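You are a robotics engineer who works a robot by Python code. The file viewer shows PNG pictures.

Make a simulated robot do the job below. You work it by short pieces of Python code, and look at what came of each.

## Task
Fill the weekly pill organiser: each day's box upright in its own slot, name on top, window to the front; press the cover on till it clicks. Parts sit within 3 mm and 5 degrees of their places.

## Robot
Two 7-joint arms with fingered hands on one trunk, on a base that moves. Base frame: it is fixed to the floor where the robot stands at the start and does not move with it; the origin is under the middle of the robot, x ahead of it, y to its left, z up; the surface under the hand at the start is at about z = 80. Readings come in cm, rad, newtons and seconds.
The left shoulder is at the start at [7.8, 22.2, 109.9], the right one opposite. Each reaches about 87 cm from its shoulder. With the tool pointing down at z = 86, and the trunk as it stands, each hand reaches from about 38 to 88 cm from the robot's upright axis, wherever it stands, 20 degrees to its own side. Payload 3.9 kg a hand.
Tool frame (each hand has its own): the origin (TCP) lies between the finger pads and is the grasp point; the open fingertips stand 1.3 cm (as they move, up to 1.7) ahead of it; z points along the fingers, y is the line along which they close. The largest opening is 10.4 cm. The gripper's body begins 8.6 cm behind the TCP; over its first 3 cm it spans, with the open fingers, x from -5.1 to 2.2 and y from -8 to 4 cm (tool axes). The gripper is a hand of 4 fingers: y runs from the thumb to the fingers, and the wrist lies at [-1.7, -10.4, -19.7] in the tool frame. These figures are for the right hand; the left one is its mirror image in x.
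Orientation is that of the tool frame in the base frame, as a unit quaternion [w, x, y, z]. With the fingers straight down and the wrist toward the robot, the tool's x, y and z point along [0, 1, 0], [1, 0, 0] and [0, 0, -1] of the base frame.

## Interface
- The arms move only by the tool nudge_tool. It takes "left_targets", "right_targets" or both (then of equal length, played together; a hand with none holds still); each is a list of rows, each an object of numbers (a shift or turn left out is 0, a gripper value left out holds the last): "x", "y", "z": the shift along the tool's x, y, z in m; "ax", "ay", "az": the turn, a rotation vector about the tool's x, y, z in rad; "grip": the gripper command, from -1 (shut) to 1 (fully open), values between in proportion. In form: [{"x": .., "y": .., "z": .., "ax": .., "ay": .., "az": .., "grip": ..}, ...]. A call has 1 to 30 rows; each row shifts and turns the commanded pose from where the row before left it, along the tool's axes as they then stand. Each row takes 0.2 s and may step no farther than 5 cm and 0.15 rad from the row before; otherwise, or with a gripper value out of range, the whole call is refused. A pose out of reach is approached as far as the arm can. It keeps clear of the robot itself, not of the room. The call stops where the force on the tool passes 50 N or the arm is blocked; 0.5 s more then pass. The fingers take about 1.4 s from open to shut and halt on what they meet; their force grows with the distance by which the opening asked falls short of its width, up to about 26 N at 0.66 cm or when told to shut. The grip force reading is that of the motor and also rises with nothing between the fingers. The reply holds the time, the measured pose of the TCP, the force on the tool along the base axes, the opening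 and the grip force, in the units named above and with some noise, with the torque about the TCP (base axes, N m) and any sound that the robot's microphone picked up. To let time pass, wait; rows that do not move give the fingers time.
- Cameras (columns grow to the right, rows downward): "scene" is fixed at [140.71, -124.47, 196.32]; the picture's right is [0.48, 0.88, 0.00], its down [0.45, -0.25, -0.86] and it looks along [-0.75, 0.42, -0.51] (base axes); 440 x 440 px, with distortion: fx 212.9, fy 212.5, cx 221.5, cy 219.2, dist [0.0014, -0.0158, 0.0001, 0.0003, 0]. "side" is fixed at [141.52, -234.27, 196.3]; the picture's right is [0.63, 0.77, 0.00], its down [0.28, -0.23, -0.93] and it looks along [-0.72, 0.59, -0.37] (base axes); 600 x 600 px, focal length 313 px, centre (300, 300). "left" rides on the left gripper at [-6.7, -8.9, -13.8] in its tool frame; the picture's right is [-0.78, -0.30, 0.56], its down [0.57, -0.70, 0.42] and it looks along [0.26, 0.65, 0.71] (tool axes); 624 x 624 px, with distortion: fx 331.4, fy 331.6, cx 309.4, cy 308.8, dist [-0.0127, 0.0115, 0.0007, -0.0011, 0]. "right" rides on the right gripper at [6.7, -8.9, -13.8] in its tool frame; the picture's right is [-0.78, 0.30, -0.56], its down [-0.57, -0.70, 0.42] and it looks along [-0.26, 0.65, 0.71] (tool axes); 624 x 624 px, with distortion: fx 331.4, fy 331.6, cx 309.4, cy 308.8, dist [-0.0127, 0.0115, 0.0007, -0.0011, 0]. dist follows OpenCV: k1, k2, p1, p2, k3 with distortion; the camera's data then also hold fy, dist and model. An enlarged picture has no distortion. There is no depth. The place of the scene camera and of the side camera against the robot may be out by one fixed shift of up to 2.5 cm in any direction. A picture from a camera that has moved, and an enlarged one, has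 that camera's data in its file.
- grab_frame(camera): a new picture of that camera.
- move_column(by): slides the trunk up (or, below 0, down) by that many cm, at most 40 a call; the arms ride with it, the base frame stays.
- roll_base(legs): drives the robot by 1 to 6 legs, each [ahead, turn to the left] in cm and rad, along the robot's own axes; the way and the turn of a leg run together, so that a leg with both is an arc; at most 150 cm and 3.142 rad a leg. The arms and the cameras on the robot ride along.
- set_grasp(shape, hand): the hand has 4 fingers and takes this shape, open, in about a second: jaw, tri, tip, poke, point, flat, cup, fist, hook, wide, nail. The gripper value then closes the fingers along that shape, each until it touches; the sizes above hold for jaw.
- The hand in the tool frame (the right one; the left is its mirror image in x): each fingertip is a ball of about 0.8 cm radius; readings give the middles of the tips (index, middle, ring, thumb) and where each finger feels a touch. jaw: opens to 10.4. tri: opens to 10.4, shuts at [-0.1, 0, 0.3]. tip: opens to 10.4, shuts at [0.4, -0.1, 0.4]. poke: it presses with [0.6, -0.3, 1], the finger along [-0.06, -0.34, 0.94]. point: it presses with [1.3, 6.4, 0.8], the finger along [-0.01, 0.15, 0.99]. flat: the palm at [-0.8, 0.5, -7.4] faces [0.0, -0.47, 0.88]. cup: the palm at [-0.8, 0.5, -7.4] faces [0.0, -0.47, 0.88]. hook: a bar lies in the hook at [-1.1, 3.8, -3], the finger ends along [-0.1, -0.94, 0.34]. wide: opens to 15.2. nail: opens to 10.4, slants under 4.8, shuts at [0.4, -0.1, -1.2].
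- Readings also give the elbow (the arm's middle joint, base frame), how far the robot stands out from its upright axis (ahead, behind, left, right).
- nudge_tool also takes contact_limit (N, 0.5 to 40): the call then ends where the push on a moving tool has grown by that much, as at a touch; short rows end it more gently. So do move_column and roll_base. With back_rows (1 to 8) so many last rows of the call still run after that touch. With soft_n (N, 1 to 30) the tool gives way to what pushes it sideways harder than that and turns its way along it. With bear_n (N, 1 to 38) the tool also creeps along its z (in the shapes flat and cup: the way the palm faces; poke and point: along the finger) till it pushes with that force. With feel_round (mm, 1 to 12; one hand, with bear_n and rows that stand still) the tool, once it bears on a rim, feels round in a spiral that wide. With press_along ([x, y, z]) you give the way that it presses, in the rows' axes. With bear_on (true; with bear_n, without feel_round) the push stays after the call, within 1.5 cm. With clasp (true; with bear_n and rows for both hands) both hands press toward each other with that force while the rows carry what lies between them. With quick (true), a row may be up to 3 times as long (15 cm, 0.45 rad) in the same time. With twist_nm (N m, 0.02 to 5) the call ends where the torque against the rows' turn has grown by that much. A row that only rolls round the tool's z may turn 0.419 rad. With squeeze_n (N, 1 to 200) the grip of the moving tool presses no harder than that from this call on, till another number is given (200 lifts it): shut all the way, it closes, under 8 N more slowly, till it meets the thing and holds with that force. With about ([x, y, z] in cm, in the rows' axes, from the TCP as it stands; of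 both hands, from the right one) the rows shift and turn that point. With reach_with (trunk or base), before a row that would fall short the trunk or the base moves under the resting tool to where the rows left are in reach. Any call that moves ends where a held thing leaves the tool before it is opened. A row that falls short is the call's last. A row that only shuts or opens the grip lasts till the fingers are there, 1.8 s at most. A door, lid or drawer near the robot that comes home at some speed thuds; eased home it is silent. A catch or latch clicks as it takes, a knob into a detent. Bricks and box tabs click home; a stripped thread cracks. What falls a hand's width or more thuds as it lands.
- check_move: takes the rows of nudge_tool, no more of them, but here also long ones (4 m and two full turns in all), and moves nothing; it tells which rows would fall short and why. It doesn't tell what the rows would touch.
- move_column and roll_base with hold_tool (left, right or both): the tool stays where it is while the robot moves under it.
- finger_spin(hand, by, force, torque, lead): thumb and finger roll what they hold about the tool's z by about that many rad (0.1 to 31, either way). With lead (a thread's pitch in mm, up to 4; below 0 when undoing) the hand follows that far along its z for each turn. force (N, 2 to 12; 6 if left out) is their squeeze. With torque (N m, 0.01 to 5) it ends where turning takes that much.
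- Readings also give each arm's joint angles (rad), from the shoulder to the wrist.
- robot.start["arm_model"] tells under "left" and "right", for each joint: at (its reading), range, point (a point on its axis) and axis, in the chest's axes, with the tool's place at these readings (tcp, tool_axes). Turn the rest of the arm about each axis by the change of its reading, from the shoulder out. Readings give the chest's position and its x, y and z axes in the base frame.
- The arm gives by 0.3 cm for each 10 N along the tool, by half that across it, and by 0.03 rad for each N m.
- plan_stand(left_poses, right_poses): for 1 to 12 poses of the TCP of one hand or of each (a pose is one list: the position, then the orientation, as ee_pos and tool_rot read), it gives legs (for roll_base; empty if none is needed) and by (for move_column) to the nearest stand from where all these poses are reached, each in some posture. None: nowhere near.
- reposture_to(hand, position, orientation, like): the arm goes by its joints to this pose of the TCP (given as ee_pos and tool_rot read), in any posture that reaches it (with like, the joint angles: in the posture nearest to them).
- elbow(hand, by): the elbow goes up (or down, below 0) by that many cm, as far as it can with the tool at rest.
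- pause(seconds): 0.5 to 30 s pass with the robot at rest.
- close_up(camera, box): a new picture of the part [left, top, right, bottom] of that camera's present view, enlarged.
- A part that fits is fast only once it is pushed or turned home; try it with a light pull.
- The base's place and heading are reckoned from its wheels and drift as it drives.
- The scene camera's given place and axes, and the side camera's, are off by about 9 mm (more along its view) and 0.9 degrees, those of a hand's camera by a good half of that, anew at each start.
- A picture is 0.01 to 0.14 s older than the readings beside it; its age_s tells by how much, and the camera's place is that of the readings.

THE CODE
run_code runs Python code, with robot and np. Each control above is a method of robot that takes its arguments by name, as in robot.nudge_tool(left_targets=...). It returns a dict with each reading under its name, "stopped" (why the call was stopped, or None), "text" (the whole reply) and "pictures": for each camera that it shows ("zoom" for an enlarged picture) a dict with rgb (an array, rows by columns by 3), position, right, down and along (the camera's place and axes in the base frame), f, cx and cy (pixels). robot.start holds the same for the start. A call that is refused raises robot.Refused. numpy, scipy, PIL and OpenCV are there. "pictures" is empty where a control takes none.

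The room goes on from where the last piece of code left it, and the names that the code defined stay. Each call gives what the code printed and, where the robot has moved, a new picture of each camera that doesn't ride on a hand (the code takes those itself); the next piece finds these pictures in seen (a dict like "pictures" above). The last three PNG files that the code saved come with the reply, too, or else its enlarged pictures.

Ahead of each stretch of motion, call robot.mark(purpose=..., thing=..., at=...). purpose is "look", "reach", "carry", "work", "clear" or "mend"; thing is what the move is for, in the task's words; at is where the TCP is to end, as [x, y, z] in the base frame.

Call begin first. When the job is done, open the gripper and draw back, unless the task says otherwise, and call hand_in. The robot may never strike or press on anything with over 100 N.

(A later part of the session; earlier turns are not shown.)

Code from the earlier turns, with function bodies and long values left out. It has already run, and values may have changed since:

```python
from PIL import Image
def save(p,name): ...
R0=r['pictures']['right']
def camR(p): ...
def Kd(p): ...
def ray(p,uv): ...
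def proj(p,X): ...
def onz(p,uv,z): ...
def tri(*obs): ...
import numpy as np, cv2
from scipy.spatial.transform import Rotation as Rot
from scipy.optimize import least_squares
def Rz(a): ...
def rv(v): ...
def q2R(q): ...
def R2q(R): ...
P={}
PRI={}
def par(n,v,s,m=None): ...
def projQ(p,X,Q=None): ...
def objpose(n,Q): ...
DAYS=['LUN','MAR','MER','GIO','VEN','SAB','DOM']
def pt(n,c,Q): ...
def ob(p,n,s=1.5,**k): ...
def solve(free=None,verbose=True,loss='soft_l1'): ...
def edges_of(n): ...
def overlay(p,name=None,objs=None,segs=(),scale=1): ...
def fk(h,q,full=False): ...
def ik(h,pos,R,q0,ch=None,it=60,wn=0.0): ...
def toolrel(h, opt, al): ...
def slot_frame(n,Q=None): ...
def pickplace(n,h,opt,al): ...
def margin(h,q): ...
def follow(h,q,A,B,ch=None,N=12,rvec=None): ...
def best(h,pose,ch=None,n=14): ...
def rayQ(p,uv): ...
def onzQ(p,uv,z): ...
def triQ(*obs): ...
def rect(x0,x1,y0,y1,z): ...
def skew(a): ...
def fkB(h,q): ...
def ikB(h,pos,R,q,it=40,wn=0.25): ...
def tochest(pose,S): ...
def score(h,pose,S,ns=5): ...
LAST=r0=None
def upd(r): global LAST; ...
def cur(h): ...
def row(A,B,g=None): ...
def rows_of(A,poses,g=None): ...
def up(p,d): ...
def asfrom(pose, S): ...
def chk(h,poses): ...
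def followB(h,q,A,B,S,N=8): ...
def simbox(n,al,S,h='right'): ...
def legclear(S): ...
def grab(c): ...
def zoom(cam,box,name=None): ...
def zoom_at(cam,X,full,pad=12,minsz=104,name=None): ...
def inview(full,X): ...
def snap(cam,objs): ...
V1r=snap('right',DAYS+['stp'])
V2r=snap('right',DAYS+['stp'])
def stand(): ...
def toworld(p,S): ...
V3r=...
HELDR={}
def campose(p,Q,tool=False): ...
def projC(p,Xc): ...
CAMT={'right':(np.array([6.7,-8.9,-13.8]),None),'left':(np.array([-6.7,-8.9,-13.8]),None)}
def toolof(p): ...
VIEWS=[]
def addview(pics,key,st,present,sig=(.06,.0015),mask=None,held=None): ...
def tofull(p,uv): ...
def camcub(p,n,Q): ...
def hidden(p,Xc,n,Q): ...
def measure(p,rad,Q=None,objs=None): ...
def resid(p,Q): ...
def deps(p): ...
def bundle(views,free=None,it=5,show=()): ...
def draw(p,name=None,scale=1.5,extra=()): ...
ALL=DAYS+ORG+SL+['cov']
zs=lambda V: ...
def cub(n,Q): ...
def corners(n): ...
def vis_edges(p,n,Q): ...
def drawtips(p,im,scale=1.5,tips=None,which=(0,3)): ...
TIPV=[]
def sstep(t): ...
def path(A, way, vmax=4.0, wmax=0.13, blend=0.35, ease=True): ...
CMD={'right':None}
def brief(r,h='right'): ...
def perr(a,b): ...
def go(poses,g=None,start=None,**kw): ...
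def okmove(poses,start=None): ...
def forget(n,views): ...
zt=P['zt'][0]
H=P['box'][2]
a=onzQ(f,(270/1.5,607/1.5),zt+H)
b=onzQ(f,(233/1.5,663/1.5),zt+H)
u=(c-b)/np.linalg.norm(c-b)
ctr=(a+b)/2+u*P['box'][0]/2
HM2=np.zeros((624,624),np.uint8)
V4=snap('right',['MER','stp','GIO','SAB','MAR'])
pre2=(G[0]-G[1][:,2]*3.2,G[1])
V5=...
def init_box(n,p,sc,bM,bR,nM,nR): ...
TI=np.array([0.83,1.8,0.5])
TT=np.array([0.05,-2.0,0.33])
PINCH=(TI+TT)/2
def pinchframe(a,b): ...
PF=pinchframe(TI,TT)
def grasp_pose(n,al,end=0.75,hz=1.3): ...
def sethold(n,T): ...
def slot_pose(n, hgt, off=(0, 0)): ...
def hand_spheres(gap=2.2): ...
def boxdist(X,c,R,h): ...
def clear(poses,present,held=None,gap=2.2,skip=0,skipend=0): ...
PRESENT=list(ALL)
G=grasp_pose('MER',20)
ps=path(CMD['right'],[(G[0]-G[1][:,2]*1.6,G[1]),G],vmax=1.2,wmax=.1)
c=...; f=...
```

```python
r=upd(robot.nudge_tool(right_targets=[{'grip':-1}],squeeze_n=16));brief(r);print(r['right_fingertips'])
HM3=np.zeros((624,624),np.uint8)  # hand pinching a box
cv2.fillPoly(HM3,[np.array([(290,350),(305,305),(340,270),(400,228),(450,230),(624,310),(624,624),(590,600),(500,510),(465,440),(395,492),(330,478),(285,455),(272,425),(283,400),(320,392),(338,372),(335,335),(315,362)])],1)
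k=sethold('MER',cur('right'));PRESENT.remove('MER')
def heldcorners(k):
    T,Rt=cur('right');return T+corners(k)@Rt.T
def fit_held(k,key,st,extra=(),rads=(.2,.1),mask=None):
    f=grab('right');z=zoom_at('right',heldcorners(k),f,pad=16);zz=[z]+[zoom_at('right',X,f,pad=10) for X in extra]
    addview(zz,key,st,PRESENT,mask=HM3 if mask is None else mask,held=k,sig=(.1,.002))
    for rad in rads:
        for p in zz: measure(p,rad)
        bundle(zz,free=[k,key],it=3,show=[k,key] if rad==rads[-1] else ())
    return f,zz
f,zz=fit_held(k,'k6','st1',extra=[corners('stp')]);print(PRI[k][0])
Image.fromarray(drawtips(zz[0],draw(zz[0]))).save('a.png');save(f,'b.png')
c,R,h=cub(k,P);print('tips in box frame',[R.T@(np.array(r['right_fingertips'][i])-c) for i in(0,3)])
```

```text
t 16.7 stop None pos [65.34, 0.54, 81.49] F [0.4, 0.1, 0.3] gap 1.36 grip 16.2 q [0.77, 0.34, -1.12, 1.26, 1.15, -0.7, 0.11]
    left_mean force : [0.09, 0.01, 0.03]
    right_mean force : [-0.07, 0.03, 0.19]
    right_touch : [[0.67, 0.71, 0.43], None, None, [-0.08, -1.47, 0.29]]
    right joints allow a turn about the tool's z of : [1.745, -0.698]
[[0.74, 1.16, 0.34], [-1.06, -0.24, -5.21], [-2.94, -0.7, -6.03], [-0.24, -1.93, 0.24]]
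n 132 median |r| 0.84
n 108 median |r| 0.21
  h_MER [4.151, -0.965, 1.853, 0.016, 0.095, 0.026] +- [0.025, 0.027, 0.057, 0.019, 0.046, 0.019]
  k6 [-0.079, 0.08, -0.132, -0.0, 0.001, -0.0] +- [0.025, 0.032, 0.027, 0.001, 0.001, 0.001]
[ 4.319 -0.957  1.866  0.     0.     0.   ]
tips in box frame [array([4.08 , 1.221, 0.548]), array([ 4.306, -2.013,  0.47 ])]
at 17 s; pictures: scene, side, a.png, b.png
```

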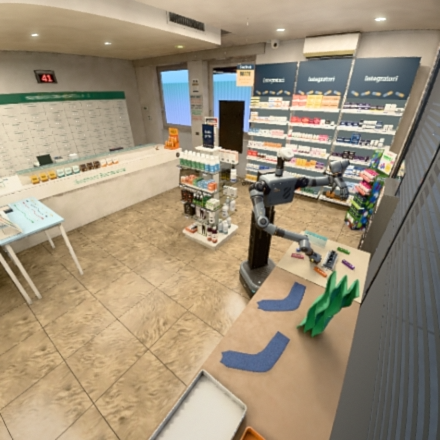

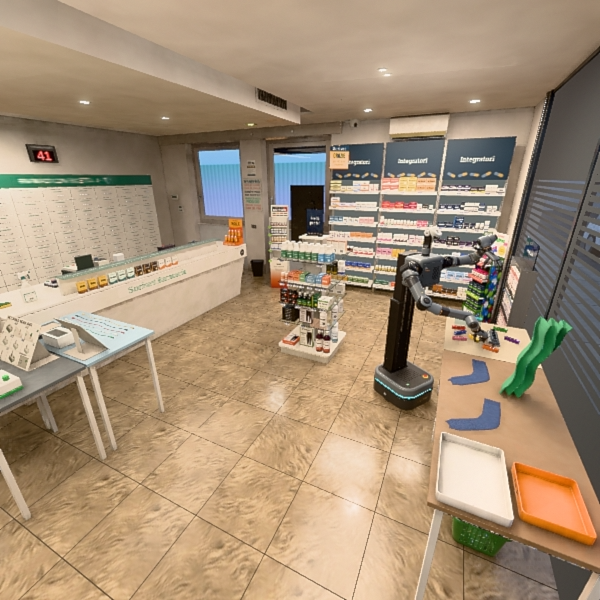

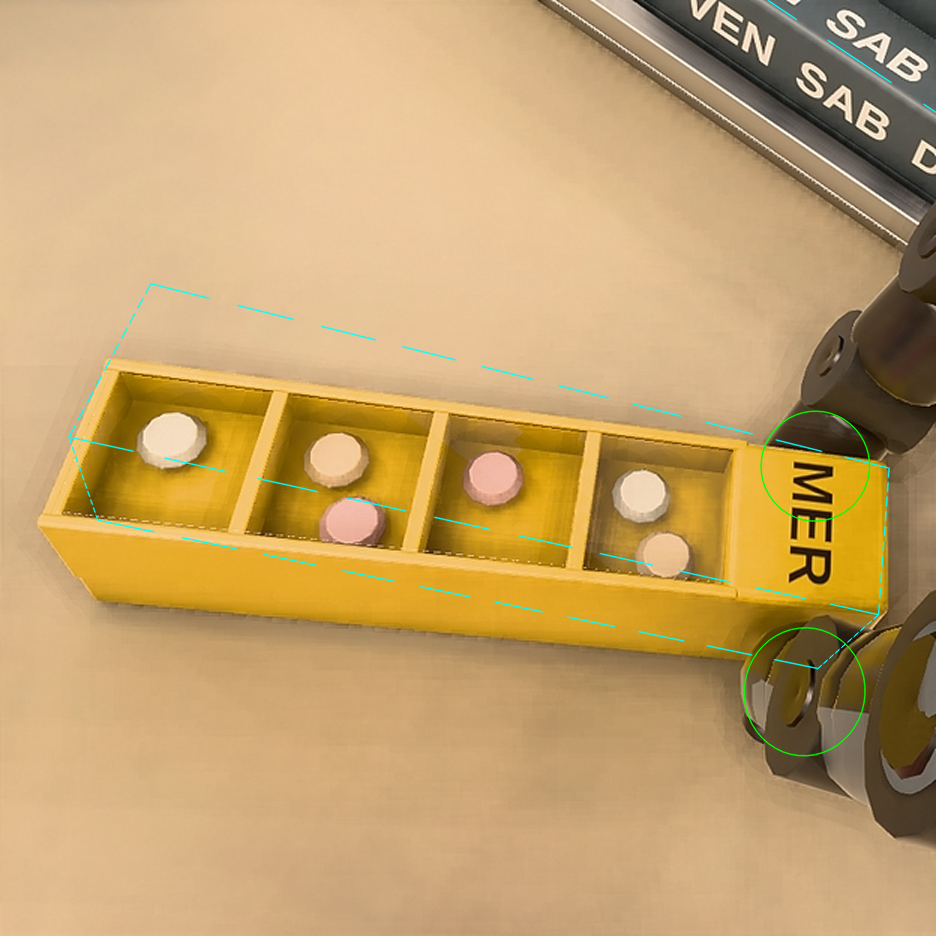

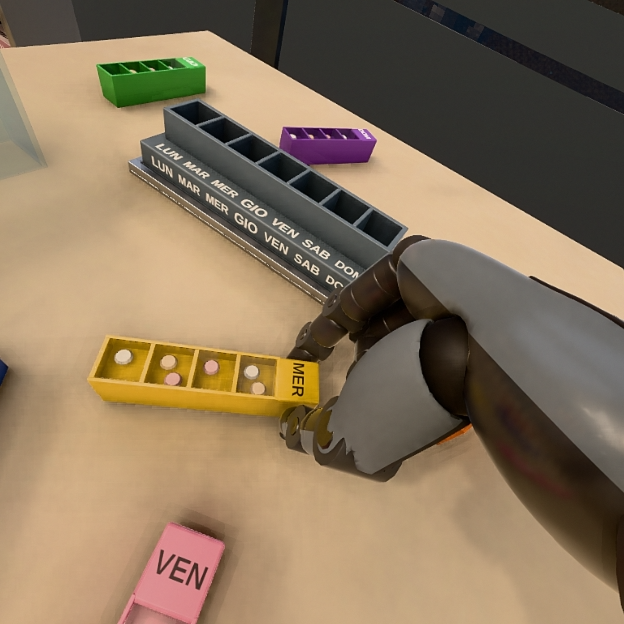

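```python
from scipy.optimize import minimize
HUE={'LUN':(3,12,.55),'MAR':(22,12,.55),'MER':(44,10,.55),'GIO':(112,30,.45),'VEN':(348,20,.25),'SAB':(222,22,.4),'DOM':(285,25,.4)}
def colmask(p,d):
    hsv=cv2.cvtColor(cv2.GaussianBlur(p['rgb'],(3,3),0),cv2.COLOR_RGB2HSV_FULL).astype(float);h0,dh,s0=HUE[d]
    m=(np.abs((hsv[...,0]*360/256-h0+180)%360-180)<dh)&(hsv[...,1]/255>s0)&(hsv[...,2]>55)
    return cv2.morphologyEx(m.astype(np.uint8),cv2.MORPH_OPEN,np.ones((3,3)))
def coarse(p,n,sig):
    d=n[-3:];m=colmask(p,d);W=m.shape[0];g=np.stack(np.meshgrid(np.arange(W),np.arange(W)),-1).reshape(-1,2)
    xf=np.clip(np.round(tofull(p,g)),0,623).astype(int);hm=p['mask'][xf[:,1],xf[:,0]].reshape(W,W)>0
    m=cv2.morphologyEx(m*(~hm),cv2.MORPH_CLOSE,np.ones((7,7)));k,lab,st,_=cv2.connectedComponentsWithStats(m);big=1+st[1:,4].argmax()
    hull=cv2.convexHull(np.argwhere(lab==big)[:,::-1].astype(np.int32));mm=np.zeros((W,W),np.uint8);cv2.fillConvexPoly(mm,hull,1)
    dirs=np.c_[np.cos(np.linspace(0,2*np.pi,36,endpoint=False)),np.sin(np.linspace(0,2*np.pi,36,endpoint=False))]
    pts=max(cv2.findContours(mm,cv2.RETR_EXTERNAL,cv2.CHAIN_APPROX_NONE)[0],key=len)[::8,0]
    near=cv2.dilate(hm.astype(np.uint8),np.ones((15,15)));pts=pts[(near[pts[:,1],pts[:,0]]==0)&(pts>4).all(1)&(pts<W-5).all(1)].astype(float)
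    U=np.array([(a,b,c) for a in(-1,1) for b in(-1,1) for c in(-1,1)]);x0=P[n].copy()
    def fun(x):
        Q=dict(P);Q[n]=x;c,R,h=camcub(p,n,Q);uv=projC(p,c+(U*h)@R.T);H=uv[cv2.convexHull(uv.astype(np.float32),returnPoints=False)[:,0]]
        e=np.roll(H,-1,0)-H;nr=np.c_[e[:,1],-e[:,0]]/np.linalg.norm(e,axis=1)[:,None];nr*=np.sign(((H-H.mean(0))*nr).sum(1))[:,None]
        return np.r_[((pts[:,None]-H)*nr).sum(2).max(1)/4,(x-x0)/sig]
    P[n]=least_squares(fun,x0,loss='soft_l1').x
def fit_held(k,key,st,extra=(),rads=(.12,.07),mask=None,co=True):
    f=grab('right');z=zoom_at('right',heldcorners(k),f,pad=22);zz=[z]+[zoom_at('right',X,f,pad=10) for X in extra]
    addview(zz,key,st,PRESENT,mask=HM3 if mask is None else mask,held=k,sig=(.1,.002))
    if co: coarse(z,k,np.array([.3,.3,.3,.05,.05,.1]))
    for rad in rads:
        for p in zz: measure(p,rad)
        bundle(zz,free=[k,key],it=3,show=[k,key] if rad==rads[-1] else ())
    return f,zz
VIEWS[:]=[p for p in VIEWS if p['key']!='k6'];P[k]=PRI[k][0].copy()
f,zz=fit_held(k,'k6','st1',extra=[corners('stp')])
Image.fromarray(drawtips(zz[0],draw(zz[0]))).save('a.png')
def tipsinbox(k):
    c,R,h=cub(k,P);print('tips in box frame',[R.T@(np.array(LAST['right_fingertips'][i])-c) for i in(0,3)],'touch',[R.T@(np.array(t)-c) for t in LAST.get('right_touch',[]) if t])
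tipsinbox(k)
```

```text
n 140 median |r| 0.39
n 125 median |r| 0.17
  h_MER [4.052, -1.493, 1.755, 0.037, -0.031, 0.092] +- [0.018, 0.023, 0.039, 0.01, 0.023, 0.008]
  k6 [0.118, 0.081, 0.014, -0.003, 0.004, -0.001] +- [0.037, 0.05, 0.04, 0.001, 0.001, 0.002]
tips in box frame [array([ 4.219,  1.483, -0.082]), array([ 4.218, -1.76 , -0.124])] touch [array([ 4.116,  1.037, -0.159]), array([ 4.193, -1.271, -0.145])]
at 17 s; pictures: a.png
```

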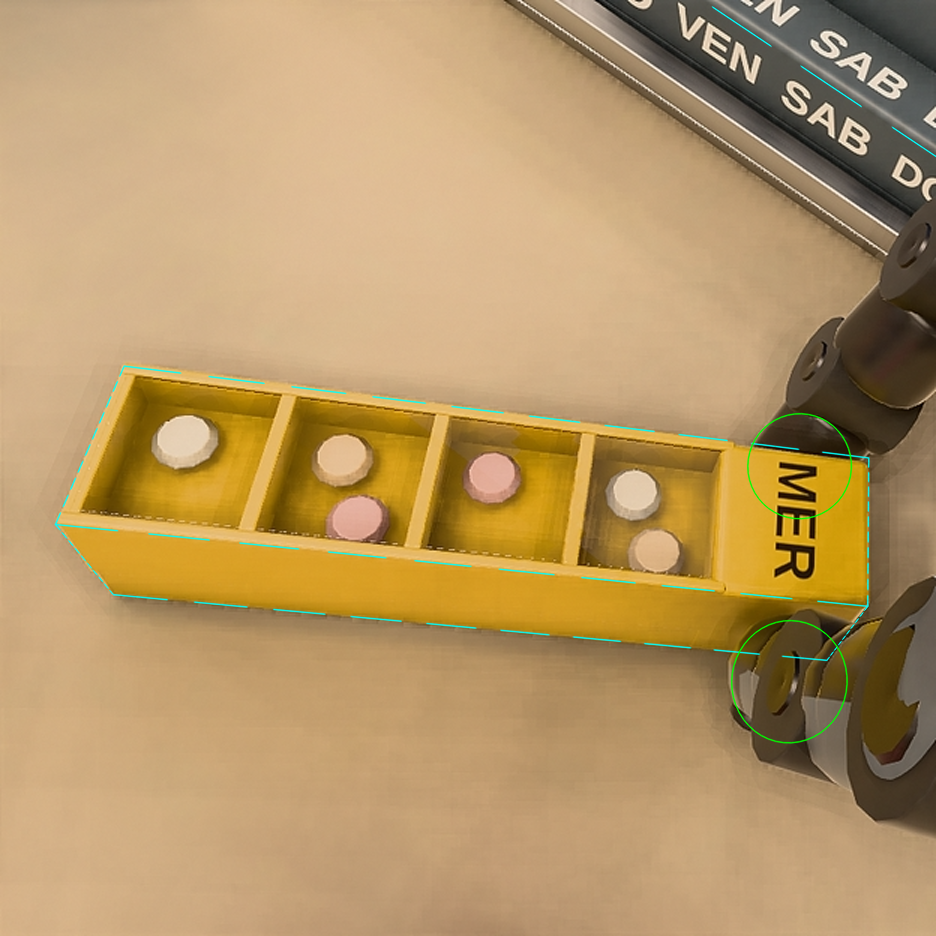

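```python
_cub1=cub
def cub(n,Q):
    if n[:3] in DAYS:
        o,R=objpose(n,Q);h=Q['box']/2; return o+[0,0,h[2]],R,h
    return _cub1(n,Q)
_deps0=deps
def deps(p): return _deps0(p)|{m[0] for m in p['M']}
def lying_from_held(k,name):
    T,Rt=cur('right');c,R,h=cub(k,P);c=T+Rt@c;u=Rt@R[:,0];par(name,[c[0],c[1],np.arctan2(u[1],u[0])],[20,20,3])
def held_from_lying(k,name,p):
    c,R,h=camcub(p,name,P);o,Rc=campose(p,P,True);HELDR[k]=Rc@R;par(k,np.r_[o+Rc@c,0,0,0],[.15,.15,.15,.03,.05,.03])
lying_from_held(k,'MER2')
for p in zz: p['present']=PRESENT+['MER2']
for rad in(.12,.07):
    for p in zz: measure(p,rad)
    bundle(zz,free=['MER2','k6'],it=3)
bundle(VIEWS+TIPV,it=2,show=['cam_right','zt','box','org','slot','MER2','k6'])
held_from_lying(k,'MER2',zz[0]);print(P[k]);tipsinbox(k)
def mix(A,B,fp,fr,z=None,w=None):
    w=Rot.from_matrix(B[1]@A[1].T).as_rotvec() if w is None else w;p=A[0]+(B[0]-A[0])*fp
    if z is not None: p=np.array([p[0],p[1],z])
    return p,rv(w*fr)@A[1]
A=CMD['right'];B=slot_pose('MER',1.5);print(B[0],np.linalg.norm(Rot.from_matrix(B[1]@A[1].T).as_rotvec()))
ps=path(A,[up(A,5),mix(A,B,.35,.55,z=B[0][2]+.5),B],vmax=3.0,wmax=.13)
print(len(ps));clear(ps,PRESENT,held=k,skip=2);okmove(ps)
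```

```text
n 130 median |r| 0.51
n 106 median |r| 0.35
n 3840 median |r| 0.13
  cam_right [0.0716, -0.46, 0.1678, 0.0017, 0.0118, -0.0011] +- [0.043, 0.049, 0.091, 0.001, 0.002, 0.002]
  zt [80.015] +- [0.124]
  box [9.963, 2.179, 2.507] +- [0.025, 0.006, 0.009]
  org [70.548, 13.975, 0.438] +- [0.074, 0.069, 0.003]
  slot [2.749, 2.33, 2.606] +- [0.013, 0.01, 0.007]
  MER2 [61.388, 2.921, -0.552] +- [0.062, 0.06, 0.007]
  k6 [0.138, 0.144, -0.028, -0.003, 0.004, -0.001] +- [0.043, 0.045, 0.046, 0.001, 0.001, 0.002]
[ 4.02  -1.549  1.873  0.     0.     0.   ]
tips in box frame [array([4.276, 1.453, 0.221]), array([ 4.214, -1.786,  0.078])] touch [array([4.167, 1.012, 0.127]), array([ 4.199, -1.297,  0.071])]
[69.11  16.289 95.975] 1.793040333672978
17
clear: {('box', 'blk'): (1.44, 14, 0)}
check: every row is in reach
at 17 s; pictures: scene, side
```

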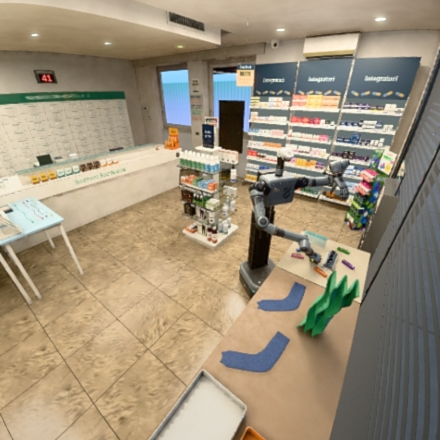

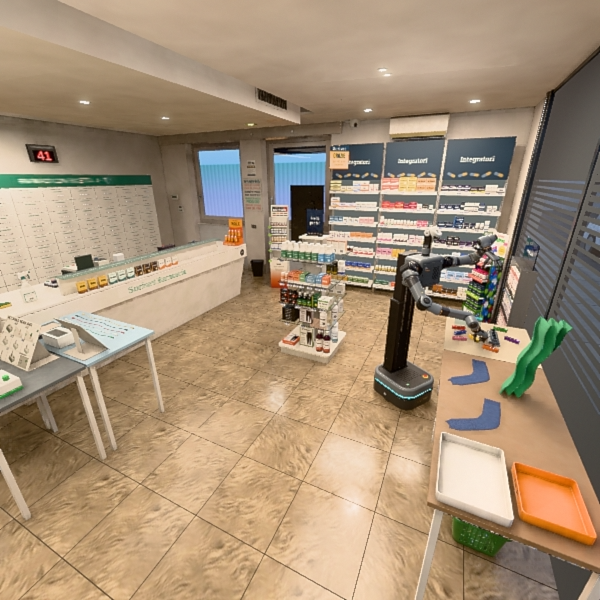

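```python
VIEWS[:]=[p for p in VIEWS if p['key']!='k6']
robot.mark(purpose='carry',thing='MER box',at=slot_pose('MER',-3.8)[0].tolist())
r=go(ps);print(r['right_fingertips'])
f=grab('right');save(f,'a.png')
f,zz=fit_held(k,'k7','st1',extra=[corners('stp')]);tipsinbox(k)
draw(zz[0],'b.png')
l=grab('left');zl=zoom_at('left',np.r_[heldcorners(k),corners('s_MER')],l,name='c.png')
```

```text
t 20.7 stop None pos [69.06, 16.26, 95.97] F [-0.2, 0.2, 0.2] gap 1.36 grip 15.9 q [0.69, 0.18, -1.22, 1.22, 0.09, 0.21, -0.49]
    right_touch : [[0.77, 0.69, 0.35], None, None, [0.14, -1.4, 0.22]]
    right joints allow a turn about the tool's z of : [0.698, -1.571]
   err [-0.05 -0.03 -0.  ] [ 0.004 -0.002  0.003]
[[0.74, 1.16, 0.34], [-1.1, -0.21, -5.69], [-2.96, -0.42, -6.5], [-0.08, -1.92, 0.26]]
n 185 median |r| 0.3
n 169 median |r| 0.26
  h_MER [4.164, -1.249, 1.826, -0.024, 0.025, -0.051] +- [0.015, 0.017, 0.03, 0.01, 0.019, 0.008]
  k7 [0.002, 0.04, -0.029, -0.0, -0.002, -0.003] +- [0.017, 0.022, 0.011, 0.001, 0.001, 0.001]
tips in box frame [array([4.227, 1.34 , 0.272]), array([ 4.185, -1.843,  0.086])] touch [array([4.072, 0.895, 0.274]), array([ 4.135, -1.289,  0.195])]
at 21 s; pictures: scene, side, a.png, b.png, c.png
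```

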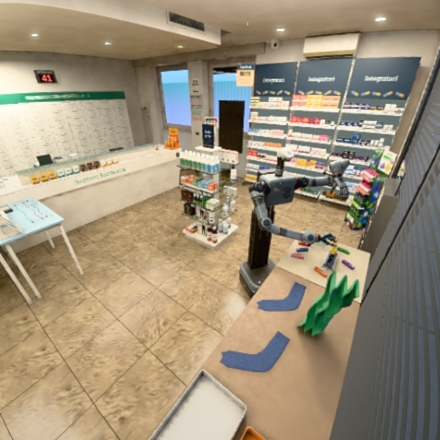

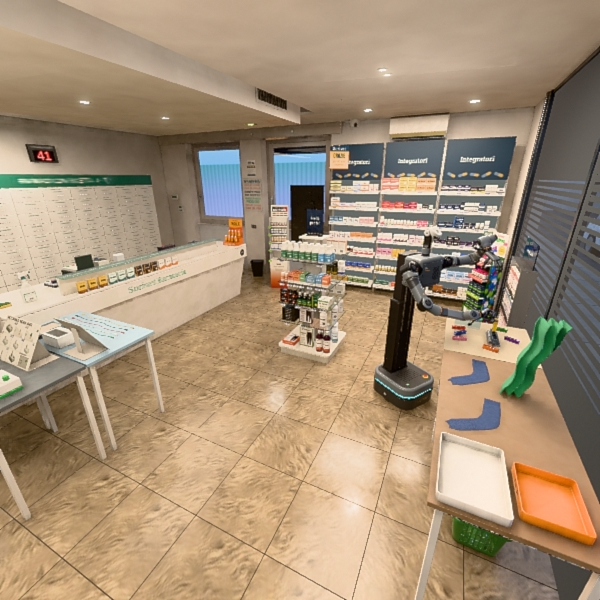

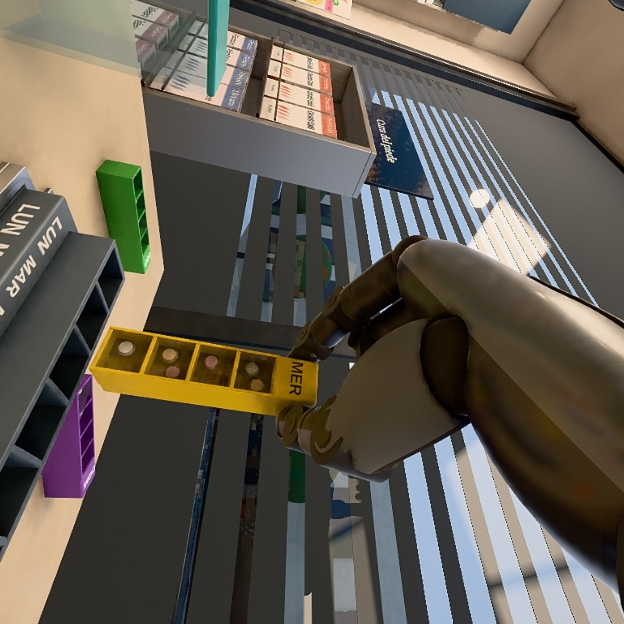

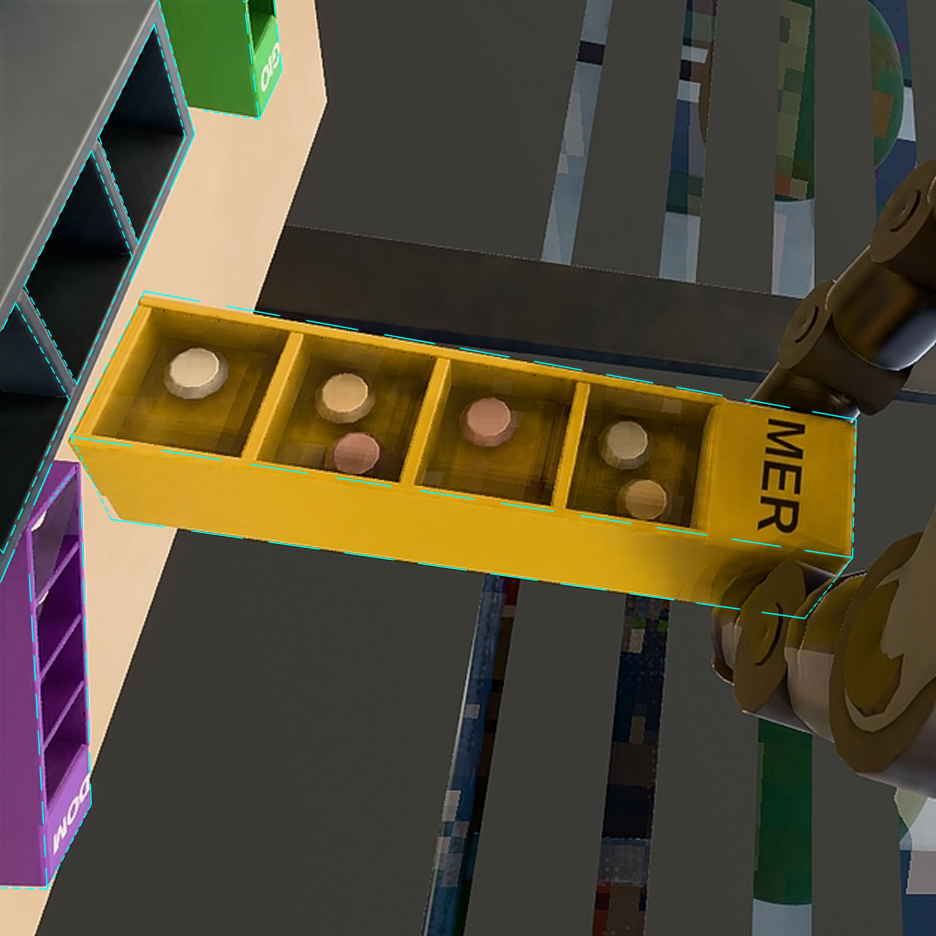

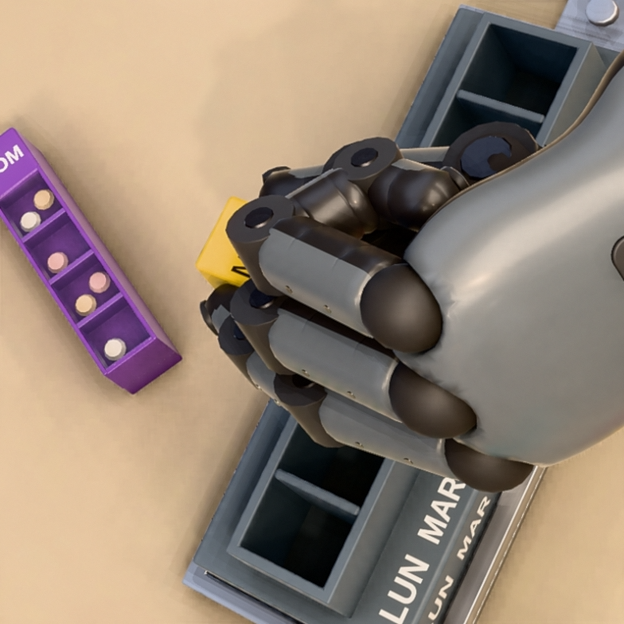

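```python
NOM=np.zeros((624,624),np.uint8)
def u_from_held(n,key=None):
    T,Rt=cur('right');c,R,h=cub('h_'+n,P);c=T+Rt@c;R=Rt@R
    if key is not None: e=P[key];Re=rv(e[3:]);c=T+Re@(c-T)+e[:3];R=Re@R
    o,Ro=objpose('org',P);i=DAYS.index(n);ft=Ro.T@(c-R[:,0]*h[0]-o)-[0,(3-i)*P['slot'][2],0]
    w=Rot.from_matrix(Ro.T@R@np.c_[[0,0,1],[0,1,0],[-1,0,0]].T).as_rotvec();return np.r_[ft,w]
NK=[10]
def newkey(): NK[0]+=1;return 'k%d'%NK[0]
FIXK={}
def fixedview(cam,X,present,minsz):
    full=seen[cam];full['cam']=cam;z=zoom_at(cam,X,full,pad=2,minsz=minsz);key=newkey()
    par(key,np.zeros(6),[.5,.5,.5,.003,.003,.003]);z.update(key=key,stand=None,present=list(present),mask=NOM,tool=(cub('blk',P)[0],np.eye(3)))
    if cam in FIXK: P[key]=FIXK[cam].copy()
    return z
def tofull(p,uv):
    if p['f']<340 or p['cam'] in('scene','side'): return uv
    return np.c_[(uv[:,0]-p['cx'])/p['f']*331.4+309.4,(uv[:,1]-p['cy'])/p['f']*331.6+308.8]
def look_slot(n,st,pics=True):
    k='h_'+n;u='u_'+n;key=newkey()
    f,zz=fit_held(k,key,st,extra=[corners('blk')],rads=(.12,))
    par(u,u_from_held(n,key),[1,1,1,.1,.1,.1])
    c,R,h=cub(u,P);foot=np.r_[c+(np.array([(a,b,d) for a in(-1,-.5) for b in(-1,1) for d in(-1,1)])*h)@R.T,corners('s_'+n)]
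    zf=zoom_at('right',foot,f,pad=14);zf.update({q:zz[0][q] for q in('key','stand','tool','mask')});VIEWS.append(zf);zz=zz+[zf]
    for p in zz: p['present']=PRESENT+[u]
    for rad in(.08,):
        for p in zz: measure(p,rad)
        bundle(zz,free=[u,key],it=3,show=[u])
    X=np.r_[corners(u),corners('stp')];fx=[fixedview('scene',X,PRESENT+[u],36),fixedview('side',X,PRESENT+[u],40)]
    for p in fx:
        for rad in(.5,.3,.2): measure(p,rad,objs=[m for m in PRESENT if m!='cov']);bundle([p],free=[p['key']],it=2)
        FIXK[p['cam']]=P[p['key']].copy()
    return f,zz,fx
f,zz,fx=look_slot('MER','st1')
draw(zz[-1],'a.png');draw(fx[0],'b.png',2);draw(fx[1],'c.png',1.5);
```

```text
n 181 median |r| 0.31
  h_MER [4.159, -1.246, 1.838, -0.026, 0.026, -0.051] +- [0.015, 0.017, 0.031, 0.009, 0.02, 0.009]
  k11 [0.014, 0.046, -0.034, -0.0, -0.001, -0.002] +- [0.019, 0.023, 0.012, 0.001, 0.001, 0.001]
n 208 median |r| 0.21
  u_MER [0.175, 0.798, 6.21, 0.076, -0.03, -0.022] +- [0.215, 0.111, 0.026, 0.032, 0.062, 0.031]
n 78 median |r| 0.79
n 75 median |r| 0.69
n 71 median |r| 0.62
n 102 median |r| 1.16
n 97 median |r| 0.49
n 103 median |r| 0.56
at 21 s; pictures: a.png, b.png, c.png
```

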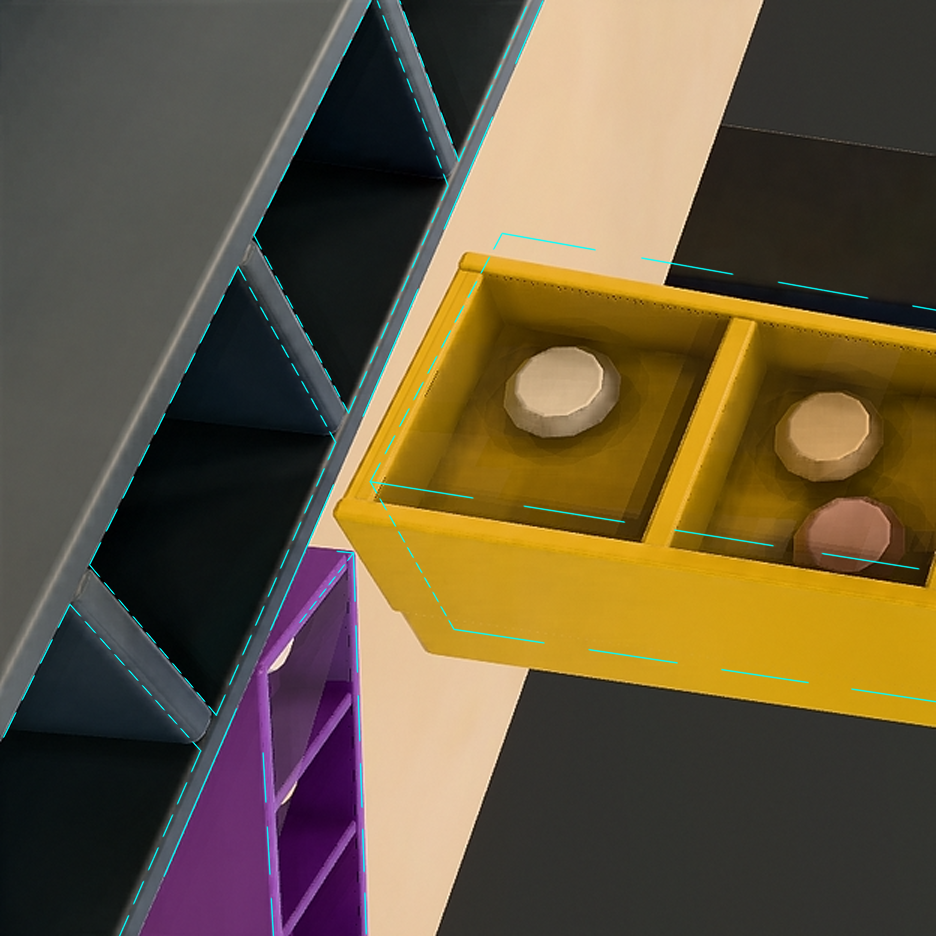

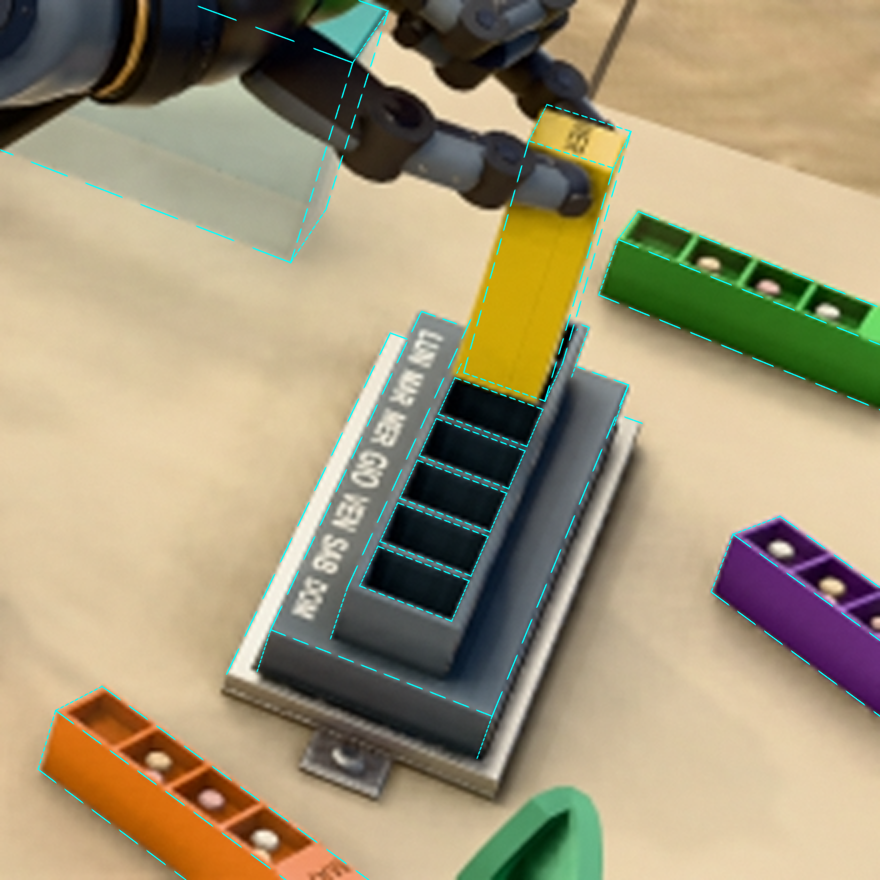

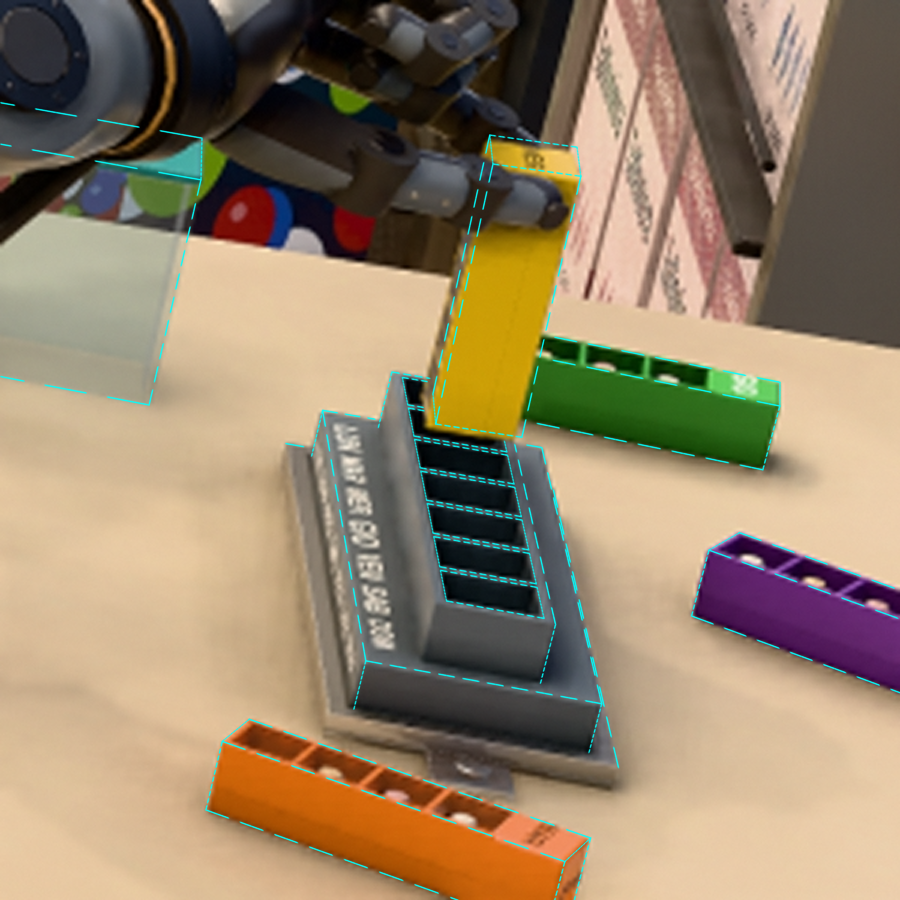

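```python
print(zz[0]['tool'][0],cur('right')[0],perr(zz[0]['tool'],cur('right')),PRI['u_MER'][0],P['u_MER'],P['k11'])
print([(m[0],len(m[1])) for m in zz[0]['M']],[(m[0],len(m[1])) for m in zz[-1]['M']])
print(camcub(zz[0],'h_MER',P)[0]);P['u_MER']=PRI['u_MER'][0].copy();print(camcub(zz[0],'u_MER',P)[0])
```

```text
[69.097 16.037 95.87 ] [69.06 16.26 95.97] (array([ 0.04, -0.22, -0.1 ]), array([-0., -0.,  0.])) [-0.18   0.631  6.247  0.053  0.022 -0.025] [ 0.175  0.798  6.21   0.076 -0.03  -0.022] [ 0.014  0.072 -0.042 -0.    -0.001 -0.003]
[('GIO', 6), ('DOM', 15), ('blk', 18), ('s_LUN', 4), ('s_MAR', 5), ('u_MER', 13)] [('DOM', 15), ('blk', 20), ('s_LUN', 3), ('s_MAR', 10), ('s_MER', 11), ('s_GIO', 2), ('u_MER', 18)]
[-4.74   3.325 16.467]
[-4.65   3.211 16.645]
at 21 s; pictures: none, as the robot has not moved
```

```python
for nm,p,T in[('R0',R0,robot.start['right_ee_pos']),('V1',V1r['full'],[60.51,-9.79,123.21]),('V2',V2r['full'],[68.77,-19.24,123.13]),('V3',V3r['full'],[67.18,3.98,95.51]),('V4',V4['full'],[64.46,6.05,85.45]),('V5',V5['full'],[66.01,-0.46,84.55]),('now',f,LAST['right_ee_pos'])]:
    Tt,Rt=toolof(p);print(nm,Rt.T@(p['position']-np.array(T)),Tt-T,p.get('age_s'))
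print(CAMT['right'])
g=grab('right');print(g['position'],f['position'])
r=upd(robot.pause(seconds=0.5));brief(r);g=grab('right');print(g['position'],toolof(g)[0])
```

```text
R0 [  6.72  -8.77 -13.77] [ 0. -0. -0.] 0.027
V1 [  6.711  -8.98  -13.88 ] [-0.21  -0.009  0.111] 0.027
V2 [  6.641  -8.83  -13.615] [-0.071 -0.07  -0.155] 0.046
V3 [  6.634  -8.88  -13.864] [ 0.026 -0.156  0.059] 0.029
V4 [  6.63   -8.953 -13.755] [-0.045 -0.194 -0.046] 0.019
V5 [  6.708  -8.884 -13.812] [-0.055 -0.103  0.035] 0.033
now [  6.763  -9.01  -13.812] [ 0.037 -0.223 -0.1  ] 0.039
(array([  6.72,  -8.77, -13.77]), array([[-0.776, -0.573, -0.264],
       [ 0.297, -0.7  ,  0.649],
       [-0.557,  0.426,  0.713]]))
[58.21  2.77 91.73] [58.21  2.77 91.73]
t 21.2 stop None pos [69.07, 16.25, 95.96] F [-0.6, -0.9, 0.0] gap 1.36 grip 16.6 q [0.69, 0.18, -1.22, 1.22, 0.09, 0.21, -0.49]
    left_mean force : [-0.01, -0.02, -0.4]
    right_mean force : [0.09, -0.06, -0.56]
    right_touch : [[0.65, 0.79, 0.43], None, None, [0.14, -1.4, 0.23]]
[58.21  2.76 91.73] [69.11  16.021 95.855]
at 21 s; pictures: scene, side
```

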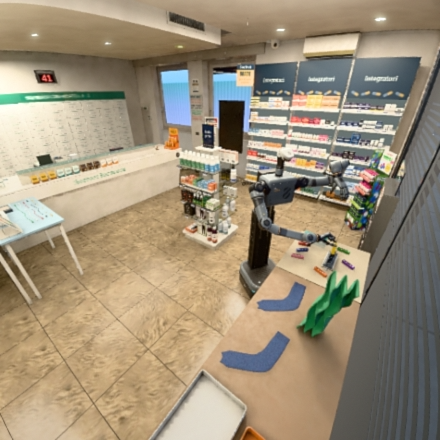

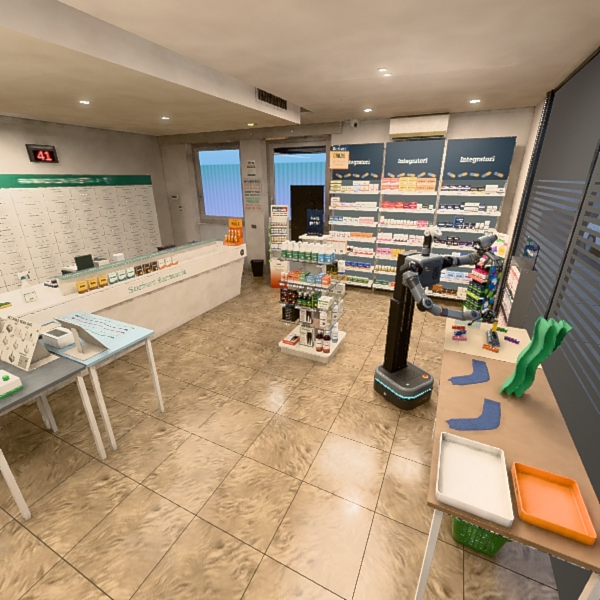

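```python
CAMT['right']=(np.array([6.7,-8.9,-13.8]),CAMT['right'][1]);CAMT['left']=(np.array([-6.7,-8.9,-13.8]),CAMT['left'][1])
VIEWS[:]=[p for p in VIEWS if p['key']!='k11']
for p in VIEWS+TIPV: p['tool']=toolof(p)
bundle(VIEWS+TIPV,it=3,show=['cam_right','zt','box','org','slot','k3r','k4','k5','k7','h_MER'])
tipsinbox('h_MER')
def u_from_held(n,p):
    c,R,h=camcub(p,'h_'+n,P);o,Rc=campose(p,P);c=o+Rc@c;R=Rc@R
    o,Ro=objpose('org',P);i=DAYS.index(n);ft=Ro.T@(c-R[:,0]*h[0]-o)-[0,(3-i)*P['slot'][2],0]
    w=Rot.from_matrix(Ro.T@R@np.c_[[0,0,1],[0,1,0],[-1,0,0]].T).as_rotvec();return np.r_[ft,w]
def look_slot(n,st,co=True):
    k='h_'+n;u='u_'+n;key=newkey()
    f,zz=fit_held(k,key,st,extra=[corners('blk')],rads=(.12,),co=co)
    par(u,u_from_held(n,zz[0]),[1,1,1,.1,.1,.1])
    c,R,h=cub(u,P);foot=np.r_[c+(np.array([(a,b,d) for a in(-1,-.5) for b in(-1,1) for d in(-1,1)])*h)@R.T,corners('s_'+n)]
    zf=zoom_at('right',foot,f,pad=14);zf.update({q:zz[0][q] for q in('key','stand','tool','mask')});zz=zz+[zf]
    VIEWS[:]=[p for p in VIEWS if p['key']!=key]
    for p in zz: p['present']=PRESENT+[u];measure(p,.08)
    bundle(zz,free=[u,key],it=3,show=[u])
    X=np.r_[corners(u),corners('stp')];fx=[fixedview('scene',X,PRESENT+[u],36),fixedview('side',X,PRESENT+[u],40)]
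    for p in fx:
        for rad in(.4,.25): measure(p,rad,objs=[m for m in PRESENT if m!='cov']);bundle([p],free=[p['key']],it=2)
        FIXK[p['cam']]=P[p['key']].copy();measure(p,.25,objs=[m for m in p['present'] if m!='cov'])
    u0=P[u].copy();bundle(zz+fx,free=[u,key]+[p['key'] for p in fx],it=3,show=[u])
    return f,zz,fx
f,zz,fx=look_slot('MER','st1')
draw(zz[-1],'a.png');draw(fx[0],'b.png',2);draw(fx[1],'c.png',1.5);
```

```text
n 3903 median |r| 0.13
  cam_right [0.0883, -0.5028, 0.2127, 0.0032, 0.0104, -0.0037] +- [0.038, 0.039, 0.062, 0.001, 0.001, 0.001]
  zt [80.021] +- [0.079]
  box [9.96, 2.177, 2.506] +- [0.023, 0.006, 0.009]
  org [70.554, 14.067, 0.441] +- [0.053, 0.062, 0.002]
  slot [2.747, 2.329, 2.604] +- [0.012, 0.01, 0.006]
  k3r [-0.058, 0.021, -0.016, 0.0, -0.0, 0.001] +- [0.034, 0.033, 0.031, 0.001, 0.001, 0.001]
  k4 [0.024, -0.025, 0.01, -0.001, 0.001, 0.001] +- [0.033, 0.033, 0.034, 0.001, 0.001, 0.001]
  k5 [0.016, -0.032, 0.055, 0.0, -0.001, -0.001] +- [0.034, 0.034, 0.037, 0.001, 0.001, 0.001]
  k7 [0.024, 0.054, -0.02, 0.001, -0.0, -0.002] +- [0.061, 0.048, 0.072, 0.001, 0.001, 0.001]
  h_MER [4.161, -1.309, 1.802, -0.026, 0.026, -0.047] +- [0.038, 0.047, 0.065, 0.01, 0.019, 0.008]
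tips in box frame [array([4.237, 1.384, 0.26 ]), array([ 4.184, -1.798,  0.066])] touch [array([4.192, 1.013, 0.145]), array([ 4.132, -1.244,  0.167])]
n 178 median |r| 0.27
  h_MER [4.158, -1.309, 1.812, -0.026, 0.025, -0.048] +- [0.018, 0.019, 0.033, 0.009, 0.022, 0.01]
  k14 [0.024, 0.056, -0.02, 0.001, 0.0, -0.002] +- [0.017, 0.021, 0.01, 0.001, 0.001, 0.001]
n 264 median |r| 0.25
  u_MER [-0.216, 0.423, 6.129, 0.056, 0.01, -0.028] +- [0.071, 0.029, 0.016, 0.006, 0.015, 0.008]
n 75 median |r| 1.13
n 70 median |r| 0.74
n 101 median |r| 0.93
n 102 median |r| 0.66
n 466 median |r| 0.33
  u_MER [-0.144, 0.452, 6.11, 0.061, -0.001, -0.021] +- [0.019, 0.018, 0.01, 0.003, 0.003, 0.007]
at 21 s; pictures: a.png, b.png, c.png
```

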